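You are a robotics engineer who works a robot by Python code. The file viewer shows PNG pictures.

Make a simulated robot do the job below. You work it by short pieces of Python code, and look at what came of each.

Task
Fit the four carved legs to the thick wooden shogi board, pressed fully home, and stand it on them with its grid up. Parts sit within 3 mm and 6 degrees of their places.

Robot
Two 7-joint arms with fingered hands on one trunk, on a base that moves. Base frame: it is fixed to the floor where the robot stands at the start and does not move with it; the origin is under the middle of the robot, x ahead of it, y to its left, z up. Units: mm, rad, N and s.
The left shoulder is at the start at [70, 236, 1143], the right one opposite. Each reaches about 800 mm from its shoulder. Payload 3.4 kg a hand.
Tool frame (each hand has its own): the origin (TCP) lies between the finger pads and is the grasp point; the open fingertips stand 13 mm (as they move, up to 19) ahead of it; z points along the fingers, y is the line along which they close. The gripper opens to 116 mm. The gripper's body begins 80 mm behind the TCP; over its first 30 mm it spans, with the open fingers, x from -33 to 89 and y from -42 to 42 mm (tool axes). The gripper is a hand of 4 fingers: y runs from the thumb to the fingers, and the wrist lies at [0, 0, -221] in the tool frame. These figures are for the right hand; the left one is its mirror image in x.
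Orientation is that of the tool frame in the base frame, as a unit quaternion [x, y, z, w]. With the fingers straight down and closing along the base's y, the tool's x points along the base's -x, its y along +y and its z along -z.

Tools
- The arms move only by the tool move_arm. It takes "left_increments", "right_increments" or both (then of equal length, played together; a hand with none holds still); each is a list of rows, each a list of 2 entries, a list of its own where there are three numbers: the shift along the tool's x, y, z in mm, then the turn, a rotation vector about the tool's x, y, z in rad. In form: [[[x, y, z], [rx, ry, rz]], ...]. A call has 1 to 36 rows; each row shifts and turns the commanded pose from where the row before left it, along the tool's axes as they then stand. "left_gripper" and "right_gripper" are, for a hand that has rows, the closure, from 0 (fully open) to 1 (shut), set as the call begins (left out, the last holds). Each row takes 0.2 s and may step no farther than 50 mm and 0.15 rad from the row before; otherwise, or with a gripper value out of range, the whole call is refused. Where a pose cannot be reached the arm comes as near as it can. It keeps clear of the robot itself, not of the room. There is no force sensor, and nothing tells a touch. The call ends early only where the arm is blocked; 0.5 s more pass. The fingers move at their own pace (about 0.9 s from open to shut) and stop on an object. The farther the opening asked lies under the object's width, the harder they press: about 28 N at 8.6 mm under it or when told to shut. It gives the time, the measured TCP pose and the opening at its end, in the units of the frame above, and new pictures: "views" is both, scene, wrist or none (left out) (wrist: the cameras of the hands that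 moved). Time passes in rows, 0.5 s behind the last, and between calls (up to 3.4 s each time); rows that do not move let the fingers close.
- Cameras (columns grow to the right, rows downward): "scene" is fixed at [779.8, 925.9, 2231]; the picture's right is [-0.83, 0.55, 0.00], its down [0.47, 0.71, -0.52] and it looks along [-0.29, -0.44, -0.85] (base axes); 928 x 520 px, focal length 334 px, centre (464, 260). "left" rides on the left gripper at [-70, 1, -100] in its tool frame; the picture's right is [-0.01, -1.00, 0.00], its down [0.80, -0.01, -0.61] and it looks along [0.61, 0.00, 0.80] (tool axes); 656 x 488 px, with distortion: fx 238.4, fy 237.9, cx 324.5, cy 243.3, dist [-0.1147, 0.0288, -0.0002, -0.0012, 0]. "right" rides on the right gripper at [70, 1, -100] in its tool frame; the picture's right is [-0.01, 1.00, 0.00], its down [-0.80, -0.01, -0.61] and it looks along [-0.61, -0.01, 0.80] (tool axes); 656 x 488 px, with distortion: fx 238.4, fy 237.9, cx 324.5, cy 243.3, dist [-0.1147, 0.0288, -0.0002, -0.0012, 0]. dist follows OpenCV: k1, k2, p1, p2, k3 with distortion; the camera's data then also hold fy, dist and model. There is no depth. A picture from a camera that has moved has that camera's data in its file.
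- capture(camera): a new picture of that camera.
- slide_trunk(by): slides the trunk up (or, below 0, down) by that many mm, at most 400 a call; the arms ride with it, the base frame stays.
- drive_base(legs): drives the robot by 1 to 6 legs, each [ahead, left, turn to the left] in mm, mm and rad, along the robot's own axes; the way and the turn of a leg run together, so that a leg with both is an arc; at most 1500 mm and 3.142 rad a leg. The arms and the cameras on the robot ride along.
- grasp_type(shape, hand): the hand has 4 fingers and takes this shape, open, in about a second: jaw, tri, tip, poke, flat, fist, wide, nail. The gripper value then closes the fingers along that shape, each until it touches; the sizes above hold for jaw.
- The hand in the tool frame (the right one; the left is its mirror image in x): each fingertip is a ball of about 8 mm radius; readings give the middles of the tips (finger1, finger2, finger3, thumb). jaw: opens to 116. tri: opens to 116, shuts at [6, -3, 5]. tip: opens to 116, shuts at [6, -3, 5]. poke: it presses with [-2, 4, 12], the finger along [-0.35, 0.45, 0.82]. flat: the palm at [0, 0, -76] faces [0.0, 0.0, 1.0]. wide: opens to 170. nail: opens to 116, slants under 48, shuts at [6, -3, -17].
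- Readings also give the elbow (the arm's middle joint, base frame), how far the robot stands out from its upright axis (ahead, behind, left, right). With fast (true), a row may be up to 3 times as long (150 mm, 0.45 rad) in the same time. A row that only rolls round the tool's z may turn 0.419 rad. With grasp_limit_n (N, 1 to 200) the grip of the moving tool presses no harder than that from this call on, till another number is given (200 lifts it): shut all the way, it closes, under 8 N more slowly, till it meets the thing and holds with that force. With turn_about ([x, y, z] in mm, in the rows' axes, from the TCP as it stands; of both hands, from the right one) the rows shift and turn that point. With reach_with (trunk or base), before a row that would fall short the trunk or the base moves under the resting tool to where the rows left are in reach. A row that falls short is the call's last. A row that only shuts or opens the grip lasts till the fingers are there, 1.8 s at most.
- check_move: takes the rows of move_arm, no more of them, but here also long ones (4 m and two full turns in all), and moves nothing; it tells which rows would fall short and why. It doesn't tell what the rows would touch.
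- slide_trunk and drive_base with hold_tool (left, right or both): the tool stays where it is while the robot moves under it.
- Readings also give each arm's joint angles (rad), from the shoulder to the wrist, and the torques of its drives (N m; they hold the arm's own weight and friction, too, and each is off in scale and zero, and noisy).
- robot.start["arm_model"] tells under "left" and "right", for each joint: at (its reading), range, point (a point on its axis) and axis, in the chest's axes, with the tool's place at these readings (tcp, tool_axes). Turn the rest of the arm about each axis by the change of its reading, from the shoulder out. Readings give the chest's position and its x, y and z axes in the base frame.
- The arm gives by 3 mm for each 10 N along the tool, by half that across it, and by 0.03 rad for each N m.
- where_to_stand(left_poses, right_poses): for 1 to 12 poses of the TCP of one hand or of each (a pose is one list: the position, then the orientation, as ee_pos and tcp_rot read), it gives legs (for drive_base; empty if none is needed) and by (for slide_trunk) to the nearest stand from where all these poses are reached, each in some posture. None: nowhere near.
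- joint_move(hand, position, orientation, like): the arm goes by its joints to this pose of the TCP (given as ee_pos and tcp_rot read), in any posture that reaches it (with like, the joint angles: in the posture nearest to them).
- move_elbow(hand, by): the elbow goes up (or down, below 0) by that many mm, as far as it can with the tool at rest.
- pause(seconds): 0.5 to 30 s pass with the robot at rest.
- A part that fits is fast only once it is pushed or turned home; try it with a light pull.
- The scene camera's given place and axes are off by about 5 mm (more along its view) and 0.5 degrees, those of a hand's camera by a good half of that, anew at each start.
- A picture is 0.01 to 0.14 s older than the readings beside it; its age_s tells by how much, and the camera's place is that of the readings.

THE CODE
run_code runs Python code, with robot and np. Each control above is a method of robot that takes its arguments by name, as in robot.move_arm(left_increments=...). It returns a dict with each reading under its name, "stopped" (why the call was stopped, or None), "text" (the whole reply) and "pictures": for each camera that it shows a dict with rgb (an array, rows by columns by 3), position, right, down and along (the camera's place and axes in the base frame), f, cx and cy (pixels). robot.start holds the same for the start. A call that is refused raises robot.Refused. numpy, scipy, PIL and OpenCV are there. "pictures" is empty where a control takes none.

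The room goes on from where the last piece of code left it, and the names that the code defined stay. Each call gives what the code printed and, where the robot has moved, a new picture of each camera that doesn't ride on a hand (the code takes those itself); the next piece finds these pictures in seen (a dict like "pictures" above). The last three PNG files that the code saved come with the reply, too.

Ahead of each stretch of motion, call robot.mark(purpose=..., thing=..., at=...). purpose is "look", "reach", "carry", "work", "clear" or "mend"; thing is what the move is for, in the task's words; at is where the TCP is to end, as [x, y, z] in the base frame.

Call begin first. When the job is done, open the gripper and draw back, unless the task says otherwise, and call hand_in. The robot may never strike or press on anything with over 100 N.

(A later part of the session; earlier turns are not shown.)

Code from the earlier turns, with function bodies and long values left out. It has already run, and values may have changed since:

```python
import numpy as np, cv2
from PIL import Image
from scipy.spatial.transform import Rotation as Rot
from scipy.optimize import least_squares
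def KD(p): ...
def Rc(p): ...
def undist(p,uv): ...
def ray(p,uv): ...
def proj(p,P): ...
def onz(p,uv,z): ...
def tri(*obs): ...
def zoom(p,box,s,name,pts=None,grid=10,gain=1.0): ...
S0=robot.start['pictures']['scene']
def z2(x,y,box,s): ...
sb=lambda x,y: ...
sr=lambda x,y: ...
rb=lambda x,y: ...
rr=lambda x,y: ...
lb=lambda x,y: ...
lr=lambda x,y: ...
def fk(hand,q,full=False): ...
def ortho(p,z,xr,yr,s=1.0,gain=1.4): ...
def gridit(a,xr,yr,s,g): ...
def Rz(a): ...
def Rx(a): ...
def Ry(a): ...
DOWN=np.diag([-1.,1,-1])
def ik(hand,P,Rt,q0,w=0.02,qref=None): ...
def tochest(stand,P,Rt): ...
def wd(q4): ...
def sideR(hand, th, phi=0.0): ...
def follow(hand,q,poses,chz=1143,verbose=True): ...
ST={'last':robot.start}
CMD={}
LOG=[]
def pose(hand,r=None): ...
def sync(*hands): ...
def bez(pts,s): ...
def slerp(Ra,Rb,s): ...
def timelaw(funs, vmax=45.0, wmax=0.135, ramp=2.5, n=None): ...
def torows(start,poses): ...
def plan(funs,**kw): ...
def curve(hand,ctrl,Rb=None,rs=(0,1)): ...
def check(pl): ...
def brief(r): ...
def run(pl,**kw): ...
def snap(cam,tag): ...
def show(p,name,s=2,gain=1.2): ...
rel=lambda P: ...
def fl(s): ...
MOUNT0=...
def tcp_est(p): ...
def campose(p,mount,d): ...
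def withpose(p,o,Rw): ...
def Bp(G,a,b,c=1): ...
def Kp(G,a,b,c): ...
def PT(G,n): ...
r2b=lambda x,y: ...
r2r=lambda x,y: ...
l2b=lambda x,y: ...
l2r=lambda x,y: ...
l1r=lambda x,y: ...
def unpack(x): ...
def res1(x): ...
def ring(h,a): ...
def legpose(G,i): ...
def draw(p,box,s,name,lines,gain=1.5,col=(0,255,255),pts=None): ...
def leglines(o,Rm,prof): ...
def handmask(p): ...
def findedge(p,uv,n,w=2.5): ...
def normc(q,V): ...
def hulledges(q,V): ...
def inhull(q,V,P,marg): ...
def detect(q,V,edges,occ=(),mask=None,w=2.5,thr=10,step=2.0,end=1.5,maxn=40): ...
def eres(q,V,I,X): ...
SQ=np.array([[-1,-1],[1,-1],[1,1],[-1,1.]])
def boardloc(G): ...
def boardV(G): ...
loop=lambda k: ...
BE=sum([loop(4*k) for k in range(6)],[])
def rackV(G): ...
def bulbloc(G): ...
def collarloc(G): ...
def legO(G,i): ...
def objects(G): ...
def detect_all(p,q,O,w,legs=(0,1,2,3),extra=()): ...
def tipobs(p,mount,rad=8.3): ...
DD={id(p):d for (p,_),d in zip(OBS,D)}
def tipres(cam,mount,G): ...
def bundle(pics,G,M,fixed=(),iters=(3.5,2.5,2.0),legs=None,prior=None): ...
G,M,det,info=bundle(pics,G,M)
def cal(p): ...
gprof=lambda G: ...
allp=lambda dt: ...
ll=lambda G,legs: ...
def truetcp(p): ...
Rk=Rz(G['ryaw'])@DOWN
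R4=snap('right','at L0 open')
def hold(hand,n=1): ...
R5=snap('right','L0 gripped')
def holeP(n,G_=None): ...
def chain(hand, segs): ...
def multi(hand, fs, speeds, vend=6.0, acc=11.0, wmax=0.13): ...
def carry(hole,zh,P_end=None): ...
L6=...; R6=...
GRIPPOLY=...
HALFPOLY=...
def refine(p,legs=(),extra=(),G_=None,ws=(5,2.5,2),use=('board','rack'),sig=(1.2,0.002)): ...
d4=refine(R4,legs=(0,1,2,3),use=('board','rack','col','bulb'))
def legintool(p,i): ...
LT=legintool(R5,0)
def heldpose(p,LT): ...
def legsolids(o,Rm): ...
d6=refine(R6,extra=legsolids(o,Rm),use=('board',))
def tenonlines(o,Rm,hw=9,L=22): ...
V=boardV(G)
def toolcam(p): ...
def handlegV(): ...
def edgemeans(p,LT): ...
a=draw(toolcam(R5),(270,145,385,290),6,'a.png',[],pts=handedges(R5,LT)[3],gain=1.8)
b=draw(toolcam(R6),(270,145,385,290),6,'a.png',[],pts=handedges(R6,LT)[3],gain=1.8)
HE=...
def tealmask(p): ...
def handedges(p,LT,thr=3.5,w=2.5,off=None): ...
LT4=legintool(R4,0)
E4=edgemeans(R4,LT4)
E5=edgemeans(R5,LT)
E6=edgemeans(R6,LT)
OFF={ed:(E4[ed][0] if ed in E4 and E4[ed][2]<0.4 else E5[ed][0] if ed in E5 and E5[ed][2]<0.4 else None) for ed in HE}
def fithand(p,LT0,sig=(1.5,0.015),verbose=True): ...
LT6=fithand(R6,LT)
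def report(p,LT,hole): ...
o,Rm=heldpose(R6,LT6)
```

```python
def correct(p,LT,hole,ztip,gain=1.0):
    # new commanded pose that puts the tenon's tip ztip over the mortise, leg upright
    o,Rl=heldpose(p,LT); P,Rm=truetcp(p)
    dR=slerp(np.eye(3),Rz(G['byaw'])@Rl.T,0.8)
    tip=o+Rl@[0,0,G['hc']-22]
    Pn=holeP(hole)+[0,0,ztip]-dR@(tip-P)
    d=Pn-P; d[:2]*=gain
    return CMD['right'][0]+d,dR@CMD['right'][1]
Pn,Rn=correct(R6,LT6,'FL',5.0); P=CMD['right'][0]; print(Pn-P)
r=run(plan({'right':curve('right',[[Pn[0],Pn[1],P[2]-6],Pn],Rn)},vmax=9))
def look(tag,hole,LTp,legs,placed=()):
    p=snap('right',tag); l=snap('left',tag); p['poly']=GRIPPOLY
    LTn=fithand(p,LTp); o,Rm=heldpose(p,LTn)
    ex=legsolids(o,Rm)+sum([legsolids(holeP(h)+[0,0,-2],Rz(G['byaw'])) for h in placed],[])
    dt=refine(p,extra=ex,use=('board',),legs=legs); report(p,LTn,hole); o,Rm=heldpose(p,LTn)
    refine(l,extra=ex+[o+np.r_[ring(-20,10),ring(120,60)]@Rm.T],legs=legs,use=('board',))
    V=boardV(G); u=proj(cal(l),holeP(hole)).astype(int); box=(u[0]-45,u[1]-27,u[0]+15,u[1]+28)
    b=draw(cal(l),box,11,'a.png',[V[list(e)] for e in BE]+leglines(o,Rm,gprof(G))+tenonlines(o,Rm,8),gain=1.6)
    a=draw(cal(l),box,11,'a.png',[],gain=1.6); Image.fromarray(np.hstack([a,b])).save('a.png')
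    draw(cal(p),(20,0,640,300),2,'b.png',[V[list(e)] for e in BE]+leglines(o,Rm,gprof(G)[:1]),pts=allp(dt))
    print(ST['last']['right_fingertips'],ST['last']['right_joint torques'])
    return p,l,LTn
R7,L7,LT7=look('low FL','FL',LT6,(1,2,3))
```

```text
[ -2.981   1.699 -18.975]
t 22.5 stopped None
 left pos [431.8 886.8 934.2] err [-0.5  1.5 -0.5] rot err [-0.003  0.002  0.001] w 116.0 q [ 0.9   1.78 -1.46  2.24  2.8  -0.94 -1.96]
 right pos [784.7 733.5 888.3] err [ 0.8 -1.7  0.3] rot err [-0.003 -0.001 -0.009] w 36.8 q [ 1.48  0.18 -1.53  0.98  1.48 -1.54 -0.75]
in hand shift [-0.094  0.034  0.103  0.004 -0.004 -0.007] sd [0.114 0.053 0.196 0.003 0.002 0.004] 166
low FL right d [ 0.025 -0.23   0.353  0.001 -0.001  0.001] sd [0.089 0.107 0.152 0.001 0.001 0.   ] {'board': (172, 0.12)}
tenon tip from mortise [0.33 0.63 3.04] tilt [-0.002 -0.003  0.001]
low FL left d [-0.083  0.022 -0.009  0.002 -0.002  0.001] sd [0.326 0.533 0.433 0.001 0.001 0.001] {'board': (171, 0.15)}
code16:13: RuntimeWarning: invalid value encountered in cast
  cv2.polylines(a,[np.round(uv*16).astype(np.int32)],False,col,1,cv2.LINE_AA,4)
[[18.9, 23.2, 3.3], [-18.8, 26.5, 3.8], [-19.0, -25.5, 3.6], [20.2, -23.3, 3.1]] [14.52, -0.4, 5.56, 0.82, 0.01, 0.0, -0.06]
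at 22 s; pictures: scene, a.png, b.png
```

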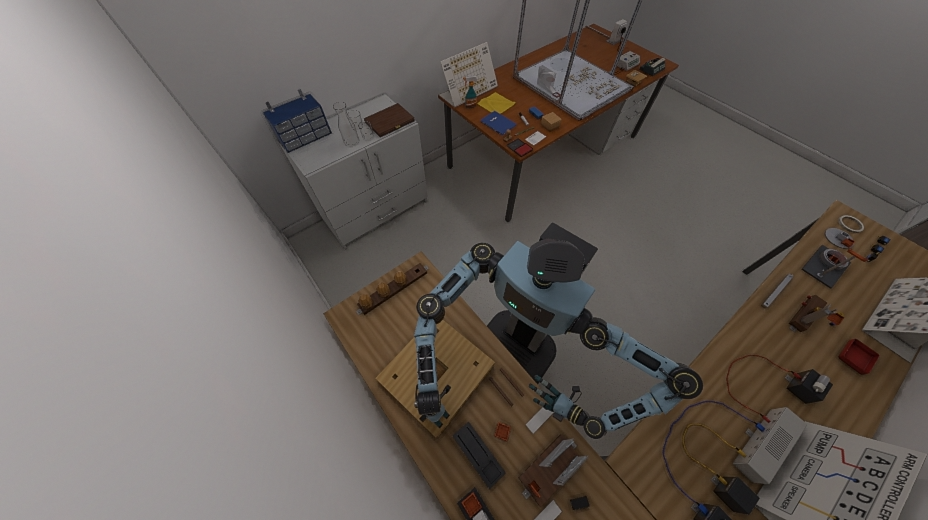

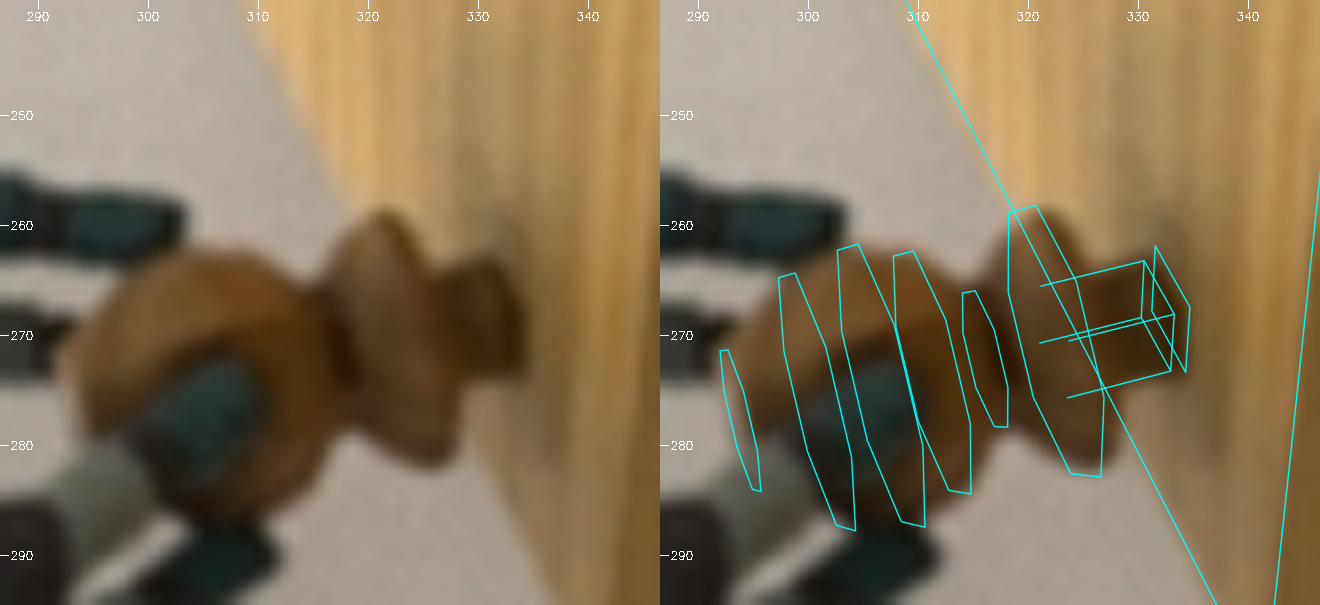

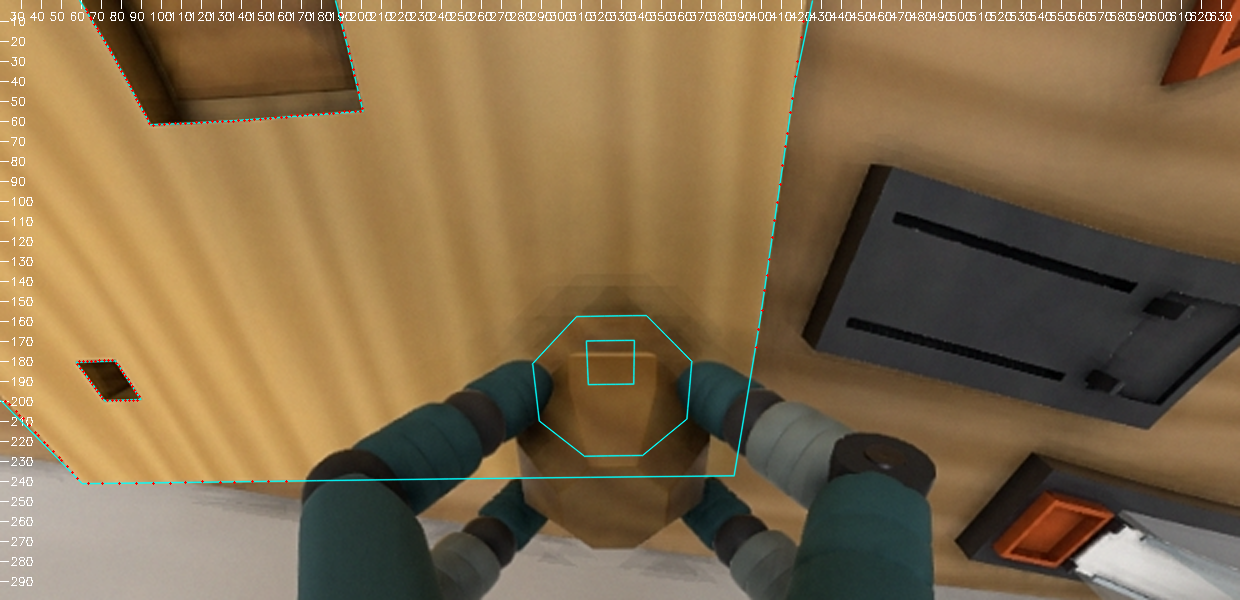

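```python
Pn,Rn=correct(R7,LT7,'FL',-11.0); P=CMD['right'][0]; print(Pn-P)
robot.mark(purpose='work',thing='first carved leg into its mortise',at=[787,733,862])
r=run({'right':[(np.array([Pn[0],Pn[1],P[2]-dz]),Rn) for dz in (1,3.5,7,11,P[2]-Pn[2])]})
R8,L8,LT8=look('in FL','FL',LT7,(1,2,3))
```

```text
[  0.043  -0.785 -14.039]
t 24.1 stopped None
 left pos [431.7 886.8 934.2] err [-0.6  1.5 -0.5] rot err [-0.003  0.002  0.001] w 116.0 q [ 0.9   1.78 -1.46  2.24  2.8  -0.94 -1.96]
 right pos [785.7 734.4 874.2] err [1.8 0.  0.2] rot err [-0.006 -0.004 -0.006] w 36.8 q [ 1.46  0.18 -1.54  0.96  1.46 -1.52 -0.76]
in hand shift [ 0.12  -0.08  -0.028  0.     0.003  0.001] sd [0.107 0.05  0.182 0.002 0.002 0.003] 172
in FL right d [-0.347 -1.086  0.717  0.002 -0.001  0.001] sd [0.08  0.095 0.142 0.001 0.001 0.   ] {'board': (181, 0.15)}
tenon tip from mortise [ 0.16  0.1  -9.76] tilt [-0.004  0.001  0.   ]
in FL left d [ 0.063 -0.121 -0.066  0.002 -0.002  0.001] sd [0.338 0.562 0.448 0.001 0.001 0.001] {'board': (163, 0.16)}
[[18.9, 23.2, 3.3], [-18.8, 26.5, 3.8], [-19.0, -25.5, 3.6], [20.2, -23.3, 3.1]] [15.01, -1.42, 5.4, 0.51, 0.12, 0.24, -0.03]
at 24 s; pictures: scene, a.png, b.png
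```

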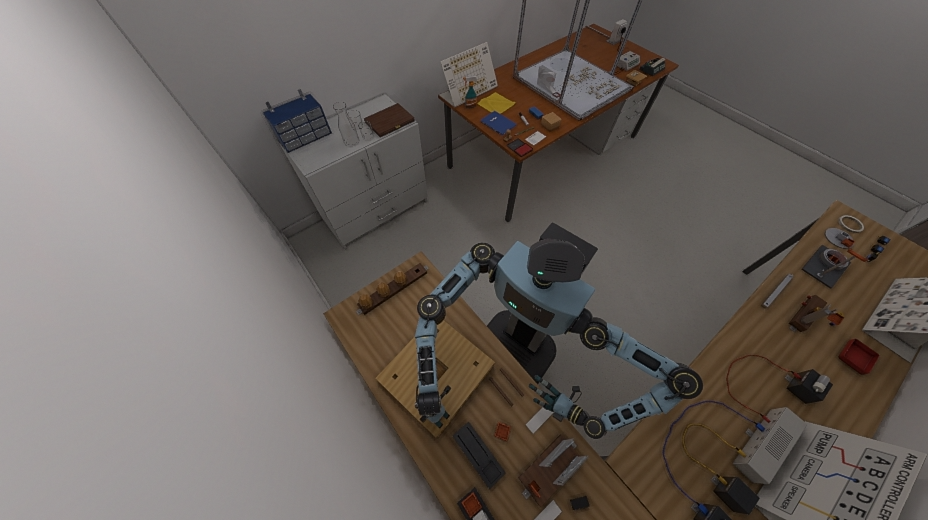

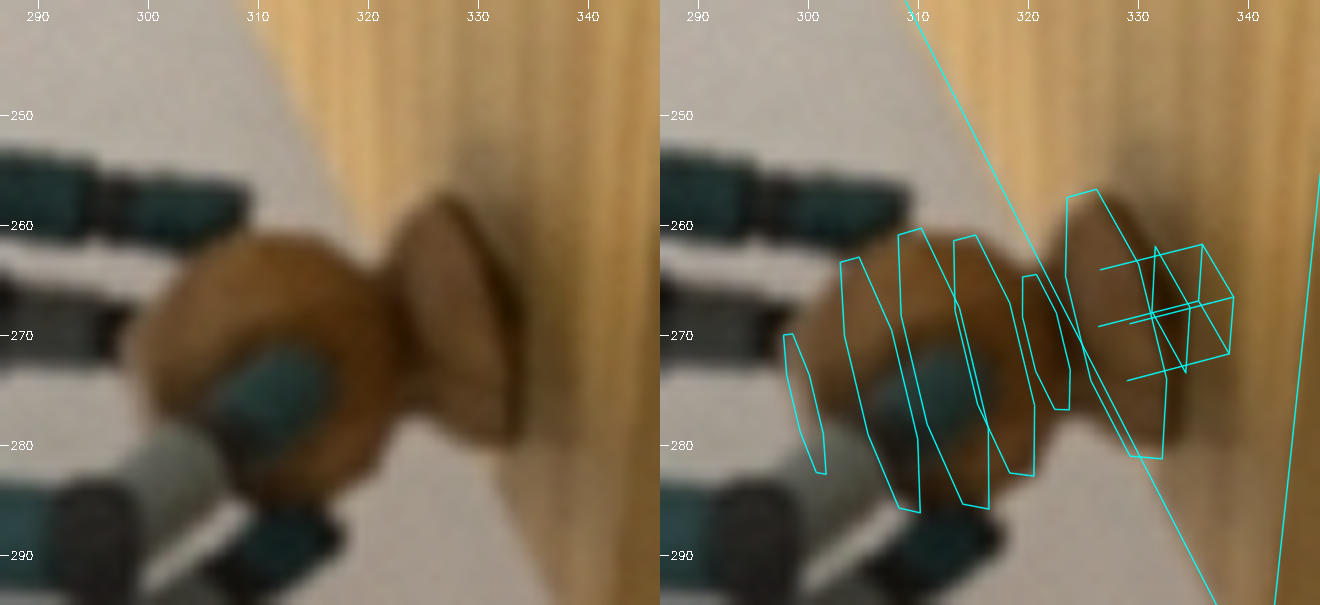

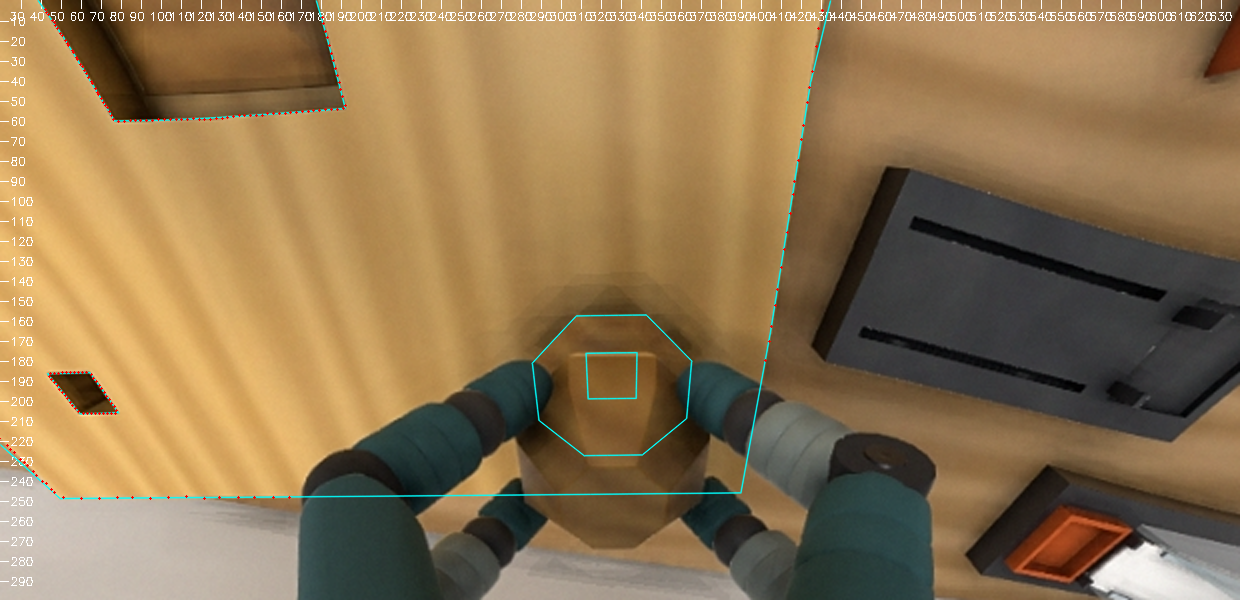

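```python
def force(hand,r=None,ref=None):
    r=r or ST['last']; q=np.array(r[hand+'_joint angles']); P,Rt,pts,ax=fk(hand,q,True)
    J=np.cross(ax,(P-pts)/1000.); tau=np.array(r[hand+'_joint torques'])-np.array(ref[hand+'_joint torques'])
    F=np.linalg.lstsq(J,tau,rcond=None)[0]; return np.array(r['chest axes']).T@F
ref=LOG[-2]
P,Rm=CMD['right']
r=run({'right':[(P-[0,0,dz],Rm) for dz in (3,6,9,12,14.5,16.5)]})
print('force',force('right',ref=ref).round(1))
R9,L9,LT9=look('press FL','FL',LT8,(1,2,3))
```

```text
t 25.7 stopped None
 left pos [431.5 886.9 935.6] err [-0.8  1.6  0.9] rot err [-0.003 -0.     0.   ] w 116.0 q [ 0.9   1.77 -1.46  2.24  2.8  -0.94 -1.95]
 right pos [786.  734.5 867.5] err [ 2.1  0.1 10. ] rot err [-0.005 -0.01  -0.006] w 37.1 q [ 1.44  0.18 -1.54  0.96  1.45 -1.5  -0.76]
force [ -3.1   0.7 -23.2]
in hand shift [-0.203 -0.189 -0.701 -0.001  0.002 -0.   ] sd [0.118 0.059 0.191 0.003 0.002 0.004] 168
press FL right d [-0.913 -0.883  1.416  0.004 -0.001  0.001] sd [0.072 0.08  0.126 0.001 0.001 0.   ] {'board': (180, 0.11)}
tenon tip from mortise [  0.15  -0.1  -15.68] tilt [-0.001 -0.004  0.002]
press FL left d [ 0.11  -0.251 -0.831  0.002 -0.     0.002] sd [0.331 0.515 0.432 0.001 0.001 0.001] {'board': (173, 0.14)}
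[[18.9, 23.2, 3.3], [-18.8, 26.5, 3.8], [-19.0, -25.5, 3.6], [20.3, -22.0, 2.6]] [1.66, -1.11, 0.17, 0.97, 0.72, -0.28, -0.01]
at 26 s; pictures: scene, a.png, b.png
```

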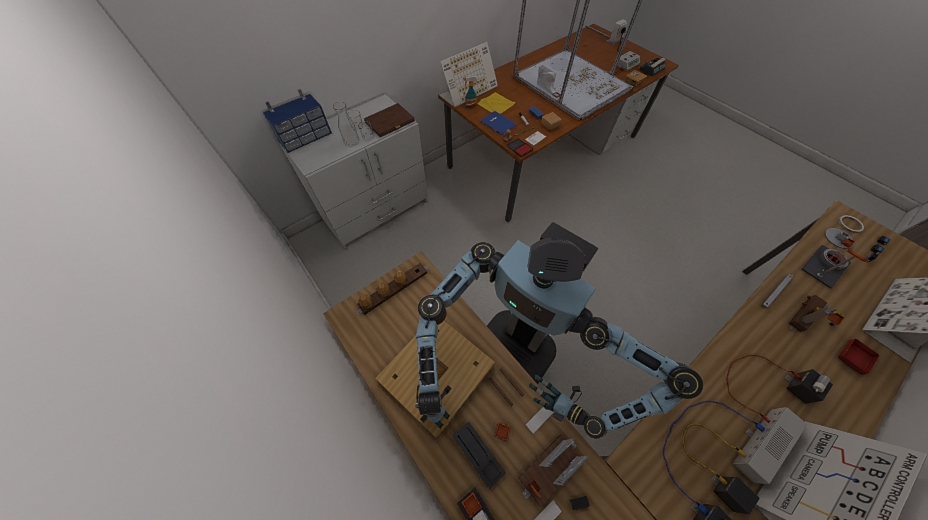

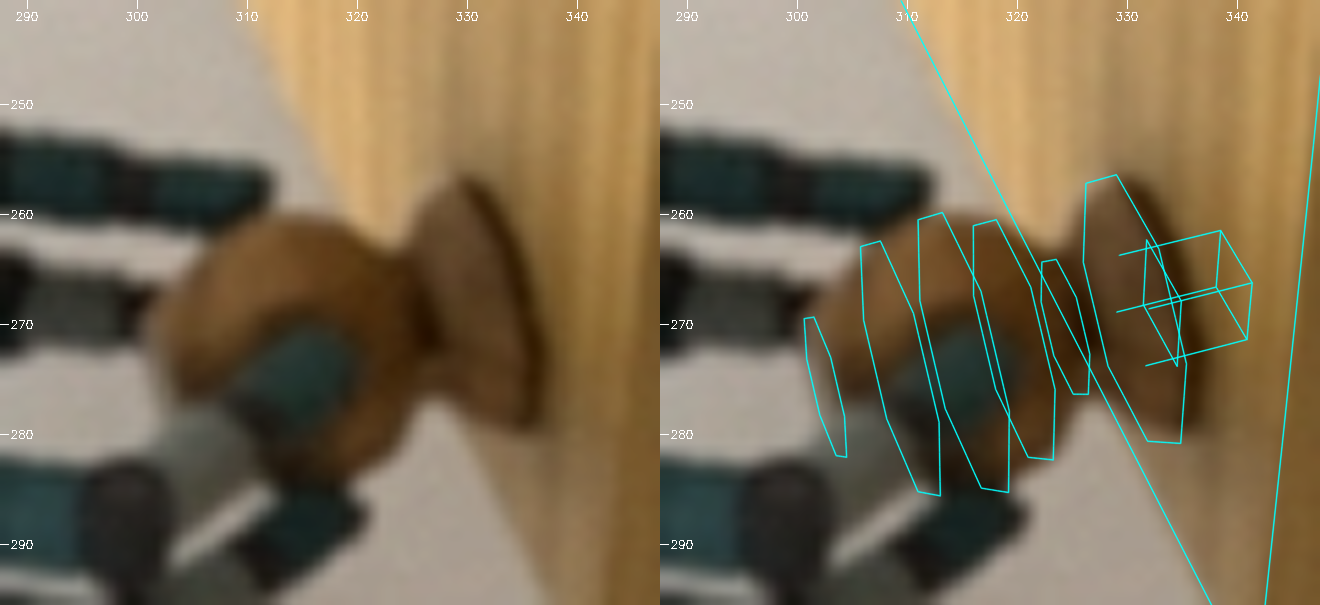

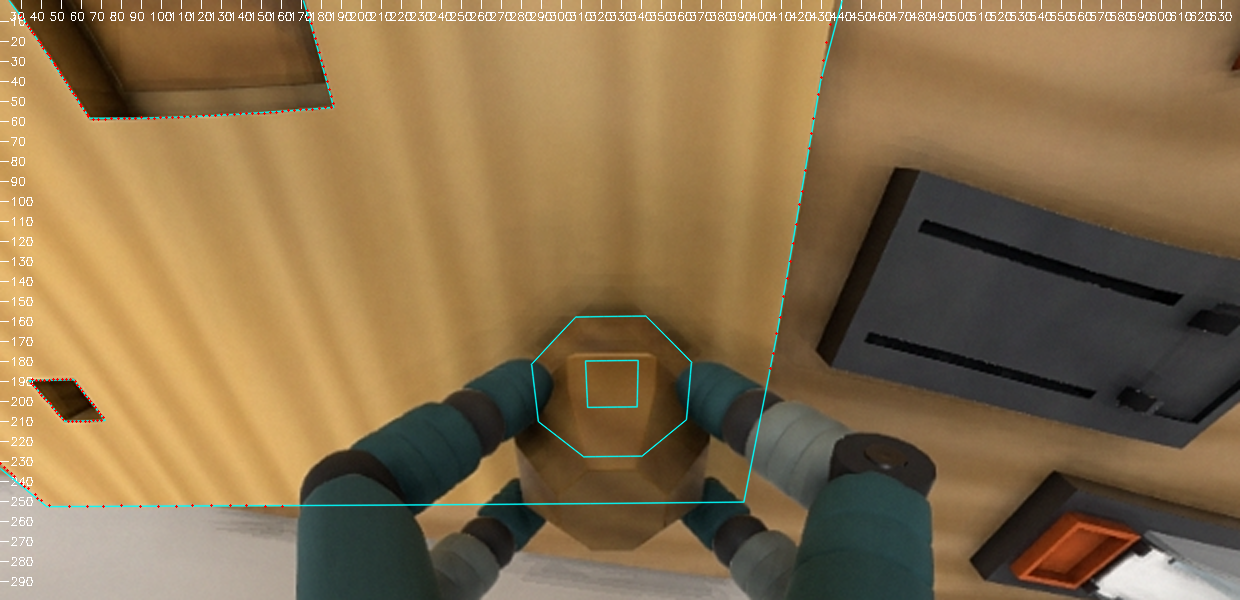

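```python
P,Rm=CMD['right']
r=run({'right':[(P-[0,0,dz],Rm) for dz in (3,6,8.5,10)]})
print('force',force('right',ref=ref).round(1))
R10,L10,LT10=look('press2 FL','FL',LT9,(1,2,3))
```

```text
t 26.7 stopped None
 left pos [428.7 885.7 934.5] err [-3.6  0.4 -0.2] rot err [-0.002 -0.002  0.001] w 116.0 q [ 0.9   1.77 -1.46  2.24  2.8  -0.94 -1.95]
 right pos [784.4 733.1 867.9] err [ 0.5 -1.3 20.4] rot err [ 0.006 -0.014 -0.002] w 38.4 q [ 1.44  0.17 -1.53  0.94  1.45 -1.49 -0.77]
force [ -4.9   2.4 -42.5]
in hand shift [-0.017 -0.175 -0.87  -0.003  0.002  0.01 ] sd [0.111 0.057 0.184 0.002 0.002 0.004] 181
press2 FL right d [ 0.079  0.194  0.248  0.003 -0.001  0.001] sd [0.071 0.08  0.129 0.001 0.001 0.   ] {'board': (175, 0.11)}
tenon tip from mortise [  0.39   0.5  -15.5 ] tilt [ 0.008 -0.008 -0.005]
press2 FL left d [-0.321 -0.101 -0.161  0.003 -0.001  0.001] sd [0.334 0.519 0.429 0.001 0.001 0.001] {'board': (175, 0.15)}
[[19.1, 24.6, 3.3], [-19.0, 26.0, 4.2], [-18.6, -27.5, 4.0], [20.3, -22.3, 2.4]] [-8.45, -2.3, -4.69, 0.87, 1.18, -0.41, 0.03]
at 27 s; pictures: scene, a.png, b.png
```

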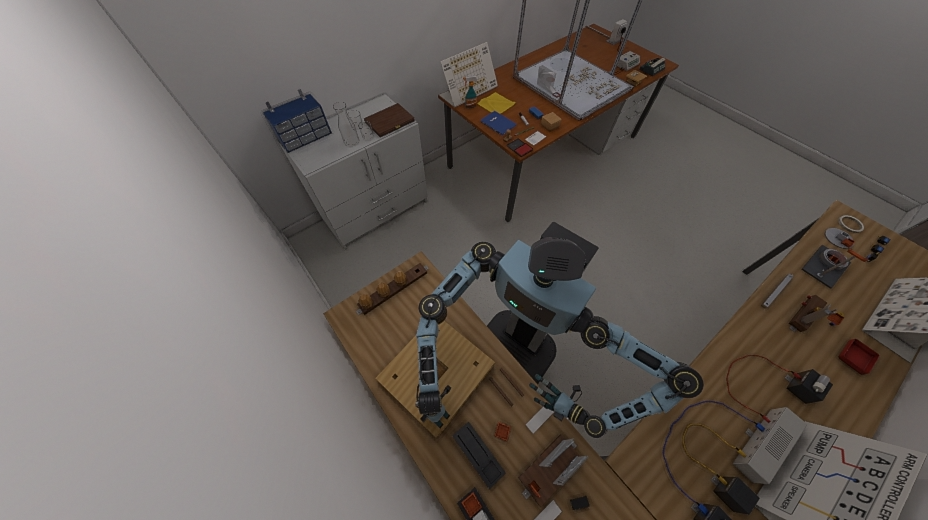

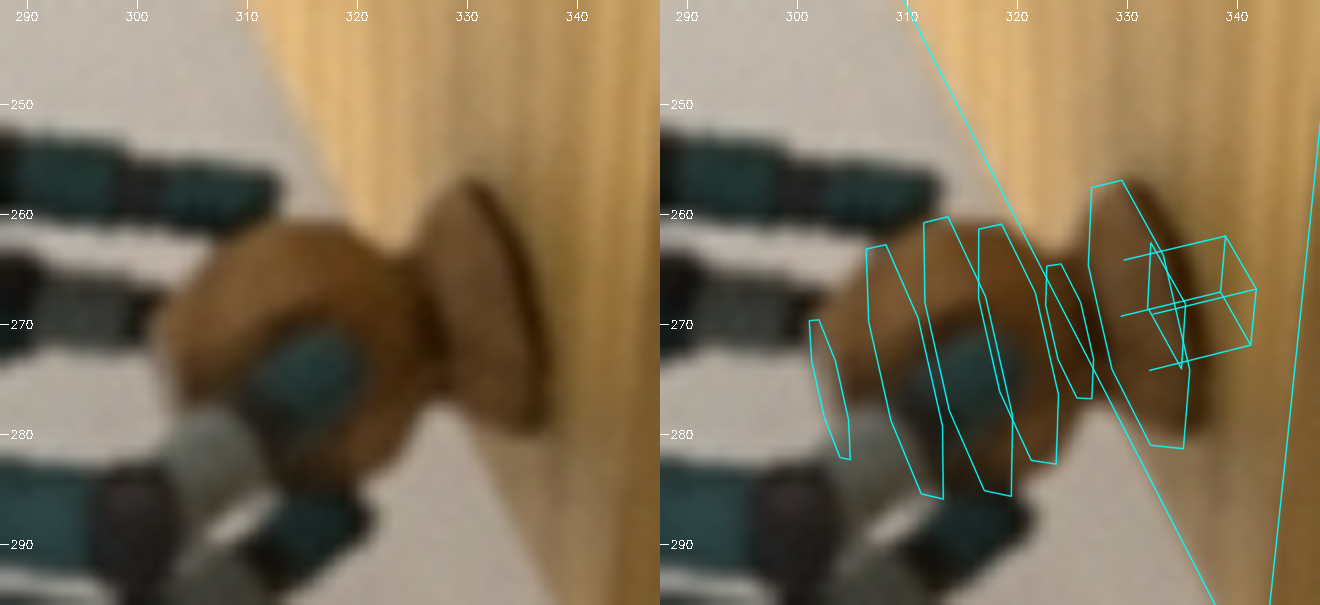

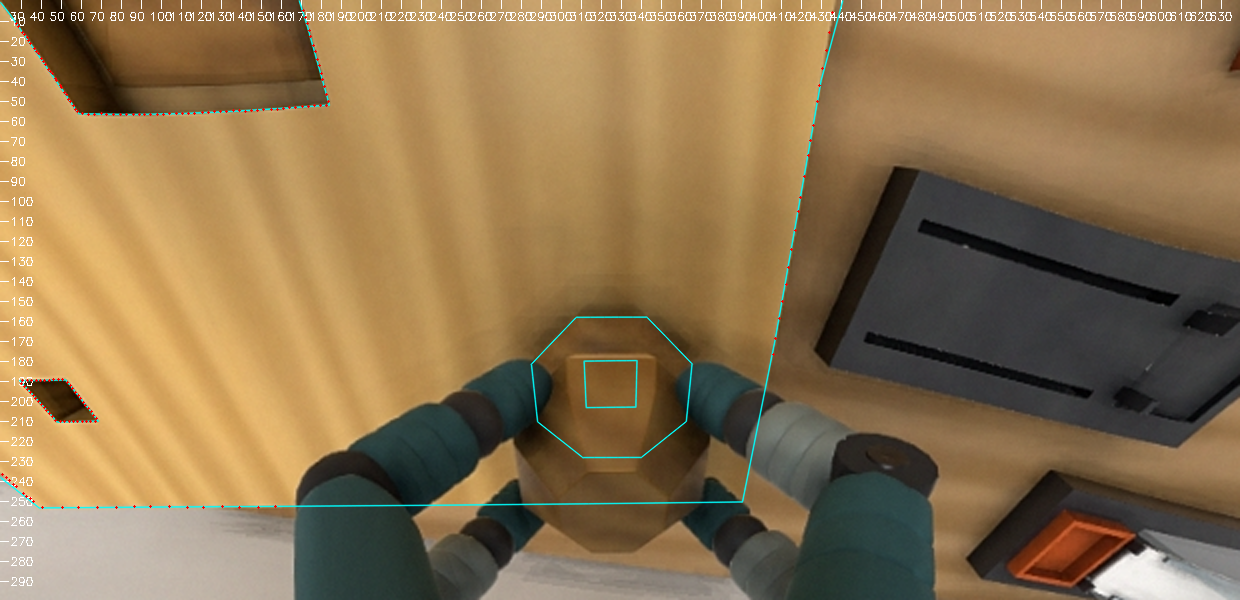

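```python
P,Rm=CMD['right']
r=run({'right':[(P+[0,0,dz],Rm) for dz in (6,13,19,23,25.5)]})
print('force',force('right',ref=ref).round(1))
R11,L11,LT11=look('pull FL','FL',LT9,(1,2,3))
```

```text
t 28.1 stopped None
 left pos [432.4 886.8 934.5] err [ 0.1  1.5 -0.2] rot err [-0.003  0.002  0.001] w 116.0 q [ 0.9   1.78 -1.46  2.25  2.8  -0.94 -1.95]
 right pos [785.1 733.4 870.3] err [ 1.2 -1.  -2.7] rot err [-0.002 -0.001 -0.004] w 38.1 q [ 1.44  0.18 -1.52  0.97  1.45 -1.51 -0.76]
force [ 0.   1.7 10.8]
in hand shift [ 0.156 -0.209  0.712  0.001 -0.007  0.006] sd [0.122 0.059 0.208 0.003 0.002 0.004] 178
pull FL right d [-0.901 -0.373 -0.189  0.003 -0.002  0.002] sd [0.073 0.082 0.13  0.001 0.001 0.   ] {'board': (180, 0.1)}
tenon tip from mortise [  0.09   0.12 -15.95] tilt [-0.    -0.004  0.   ]
pull FL left d [-0.182 -0.532 -0.292  0.003 -0.001  0.   ] sd [0.344 0.586 0.464 0.001 0.001 0.001] {'board': (158, 0.15)}
[[18.9, 22.5, 3.1], [-19.0, 26.0, 4.2], [-19.2, -26.2, 3.6], [19.5, -22.6, 2.0]] [20.36, -1.52, 8.34, 1.57, 0.18, 0.39, 0.0]
at 28 s; pictures: scene, a.png, b.png
```

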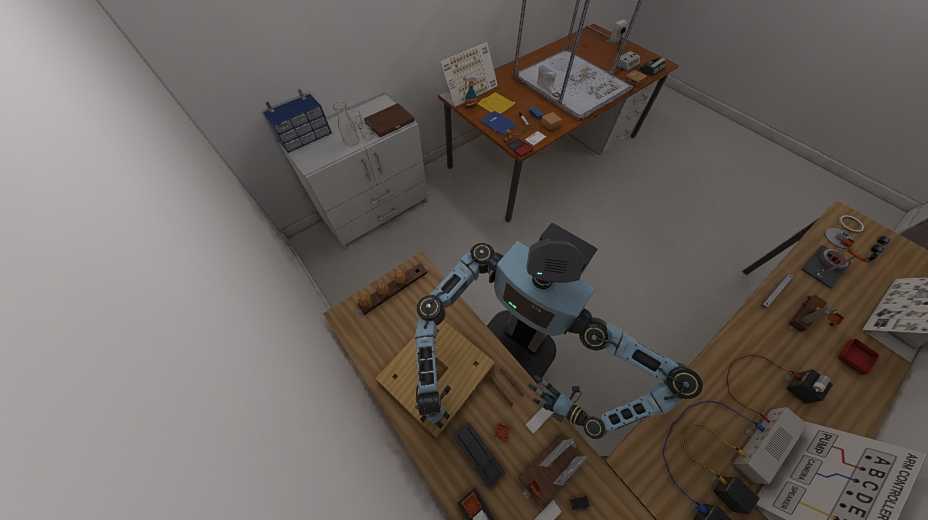

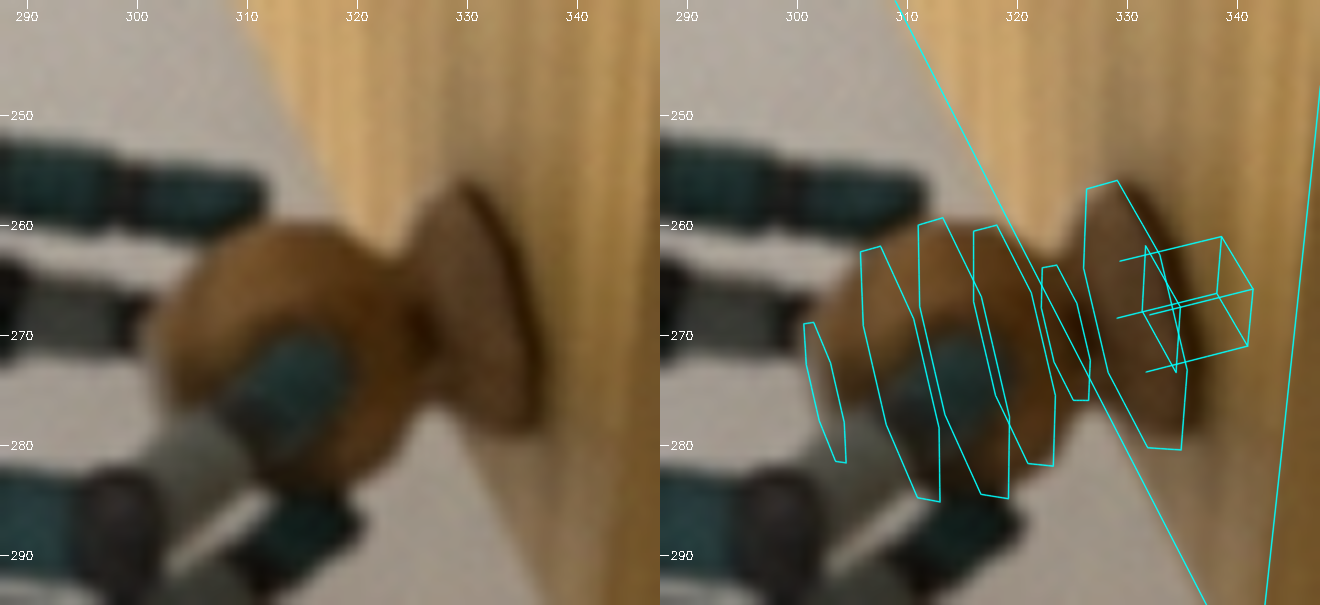

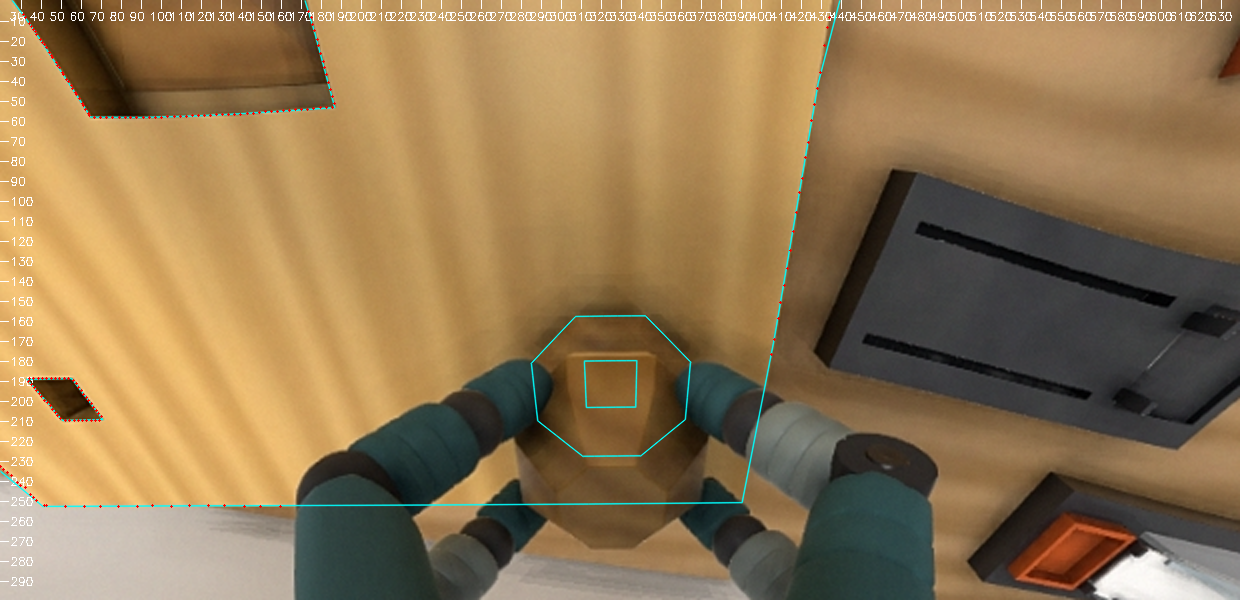

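```python
HG=49.5
def fetch(i,name):
    P=CMD['right'][0]; tg=legO(G,i)+[0,0,HG]
    up=P+[0,0,24]; dn=tg+[0,0,25]
    fs=chain('right',[([up],None,(0,1)),([[up[0],up[1],965],[tg[0],tg[1],975],dn],Rk,(0.15,0.8)),([tg],None,(0,1))])
    pl=multi('right',fs,[16,46,18],vend=4)
    print(np.array([p for p,_ in pl['right']]).round().T)
    c=check(pl)
    if 'every row is in reach' not in c['text']: return
    robot.mark(purpose='reach',thing=name,at=tg.round().tolist())
    r=run(pl,right_gripper=0.3)
    p=snap('right','at L%d open'%i); p['poly']=HALFPOLY
    dt=refine(p,legs=tuple(range(i,4)),use=('board','rack','col','bulb'))
    t,Rm=legintool(p,i); print('leg in tool',t,Rot.from_matrix(Rm@DOWN).as_rotvec())
    draw(cal(p),(170,0,490,370),3,'a.png',ll(G,(i,)),pts=allp(dt))
    return p
R12=fetch(1,'second carved leg')
L12=snap('left','after FL'); zoom(L12,(270,215,370,315),8,'b.png',gain=1.6)
```

```text
[[784. 784. 780. 772. 760. 748. 736. 724. 712. 699. 687. 675. 663. 651. 639. 628. 620. 617. 617. 617.]
 [734. 734. 720. 690. 649. 605. 561. 517. 472. 428. 384. 340. 296. 252. 209. 169. 141. 131. 131. 131.]
 [882. 898. 914. 926. 935. 941. 944. 946. 947. 947. 945. 941. 936. 929. 918. 902. 882. 860. 842. 832.]]
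every row is in reach
right fingertips at the last pose, as now bent (base frame): [[595.0, 154.0, 831.0], [632.0, 160.0, 830.0], [636.0, 108.0, 830.0], [597.0, 108.0, 832.0]]
t 33.2 stopped None
 left pos [432.2 886.2 934.1] err [-0.1  0.9 -0.6] rot err [-0.003  0.002  0.001] w 116.0 q [ 0.86  1.78 -1.42  2.24  2.81 -0.94 -1.96]
 right pos [615.4 130.4 833.3] err [-2.  -1.   0.8] rot err [-0.004 -0.002 -0.004] w 78.7 q [ 1.42  2.08 -1.76  1.85  1.55 -1.23 -1.57]
at L1 open right d [ 0.28  -0.152 -0.198 -0.001  0.001 -0.001] sd [0.081 0.038 0.101 0.    0.001 0.   ] {'board': (84, 0.07), 'rack': (2, 0.17), 'bulb1': (93, 0.15), 'col1': (56, 0.09), 'bulb2': (34, 0.29), 'col2': (27, 0.48)}
leg in tool [-1.892  1.38  49.615] [-0.004  0.001 -0.006]
at 33 s; pictures: scene, a.png, b.png
```

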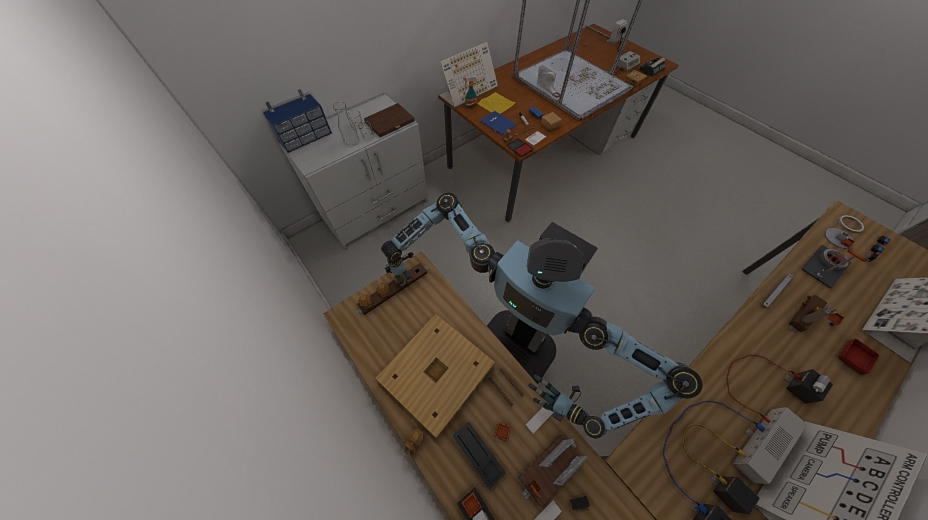

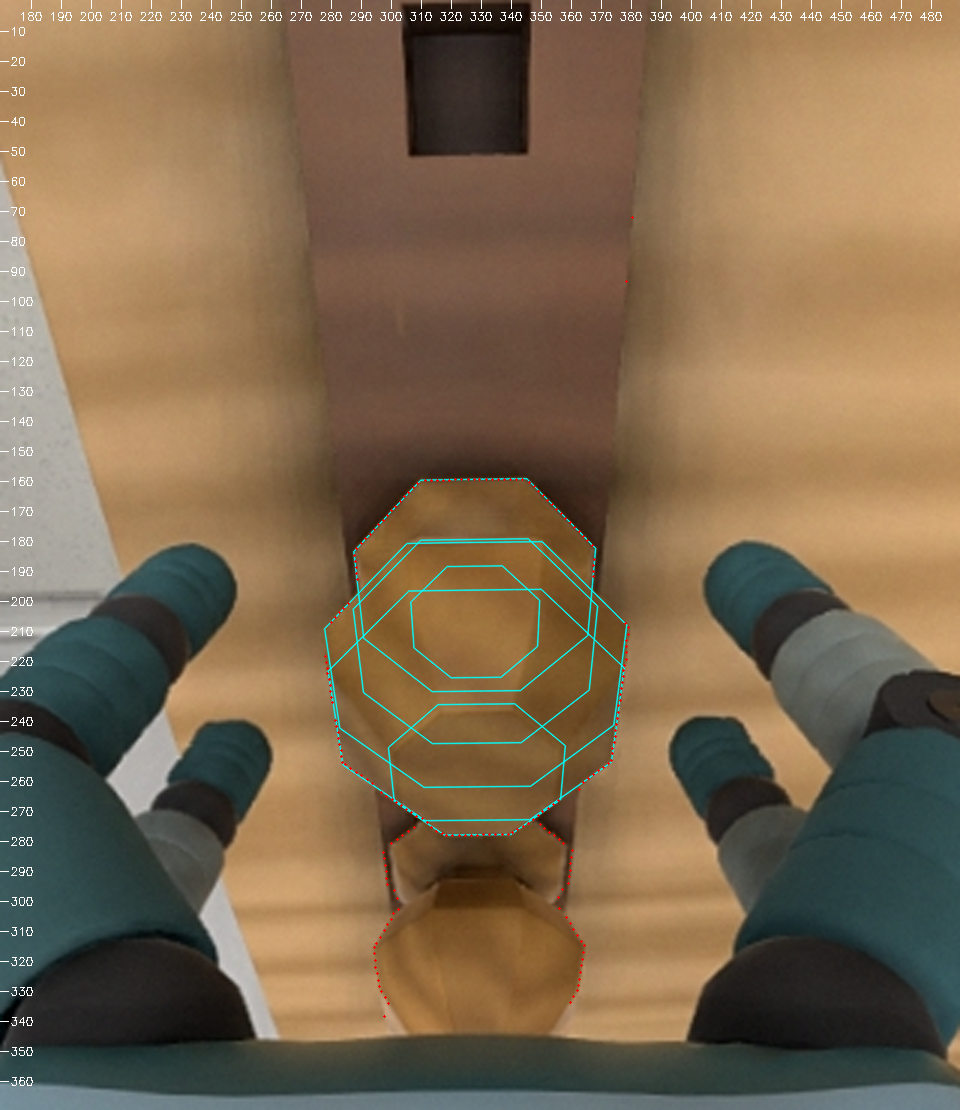

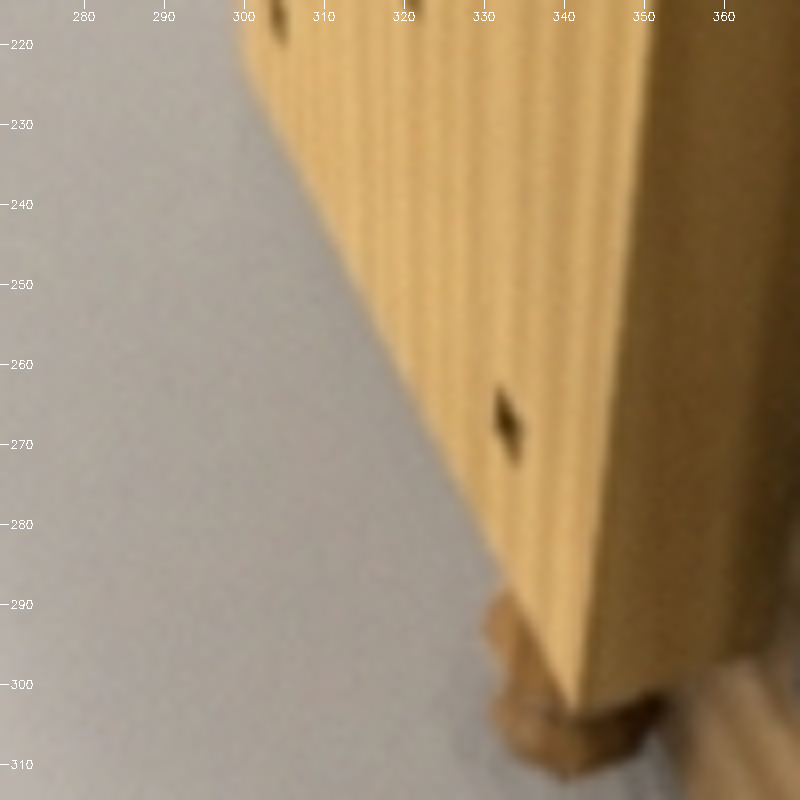

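```python
S12=snap('scene','after drop')
zoom(S12,(385,405,460,475),14,'a.png',gain=1.7)
zoom(L12,(315,275,375,325),16,'b.png',gain=1.8)
dl=refine(L12,legs=(1,2,3),use=('board',))
print(tri((cal(S0),(412,442)),(cal(L12),(341,302))))
xr=(700,1000); yr=(550,950)
Image.fromarray(gridit(ortho(withpose(S12,*campose(S0,M['scene'],np.zeros(6))),787,xr,yr,0.4,1.7),xr,yr,0.4,50)).save('c.png')
```

```text
after FL left d [ 0.172 -0.894 -0.144  0.001 -0.001  0.001] sd [0.292 0.473 0.4   0.001 0.001 0.001] {'board': (196, 0.14)}
(array([908.075, 768.801, 790.244]), [array([0.2, 1.1]), array([-0.6, -1.5])])
at 33 s; pictures: a.png, b.png, c.png
```

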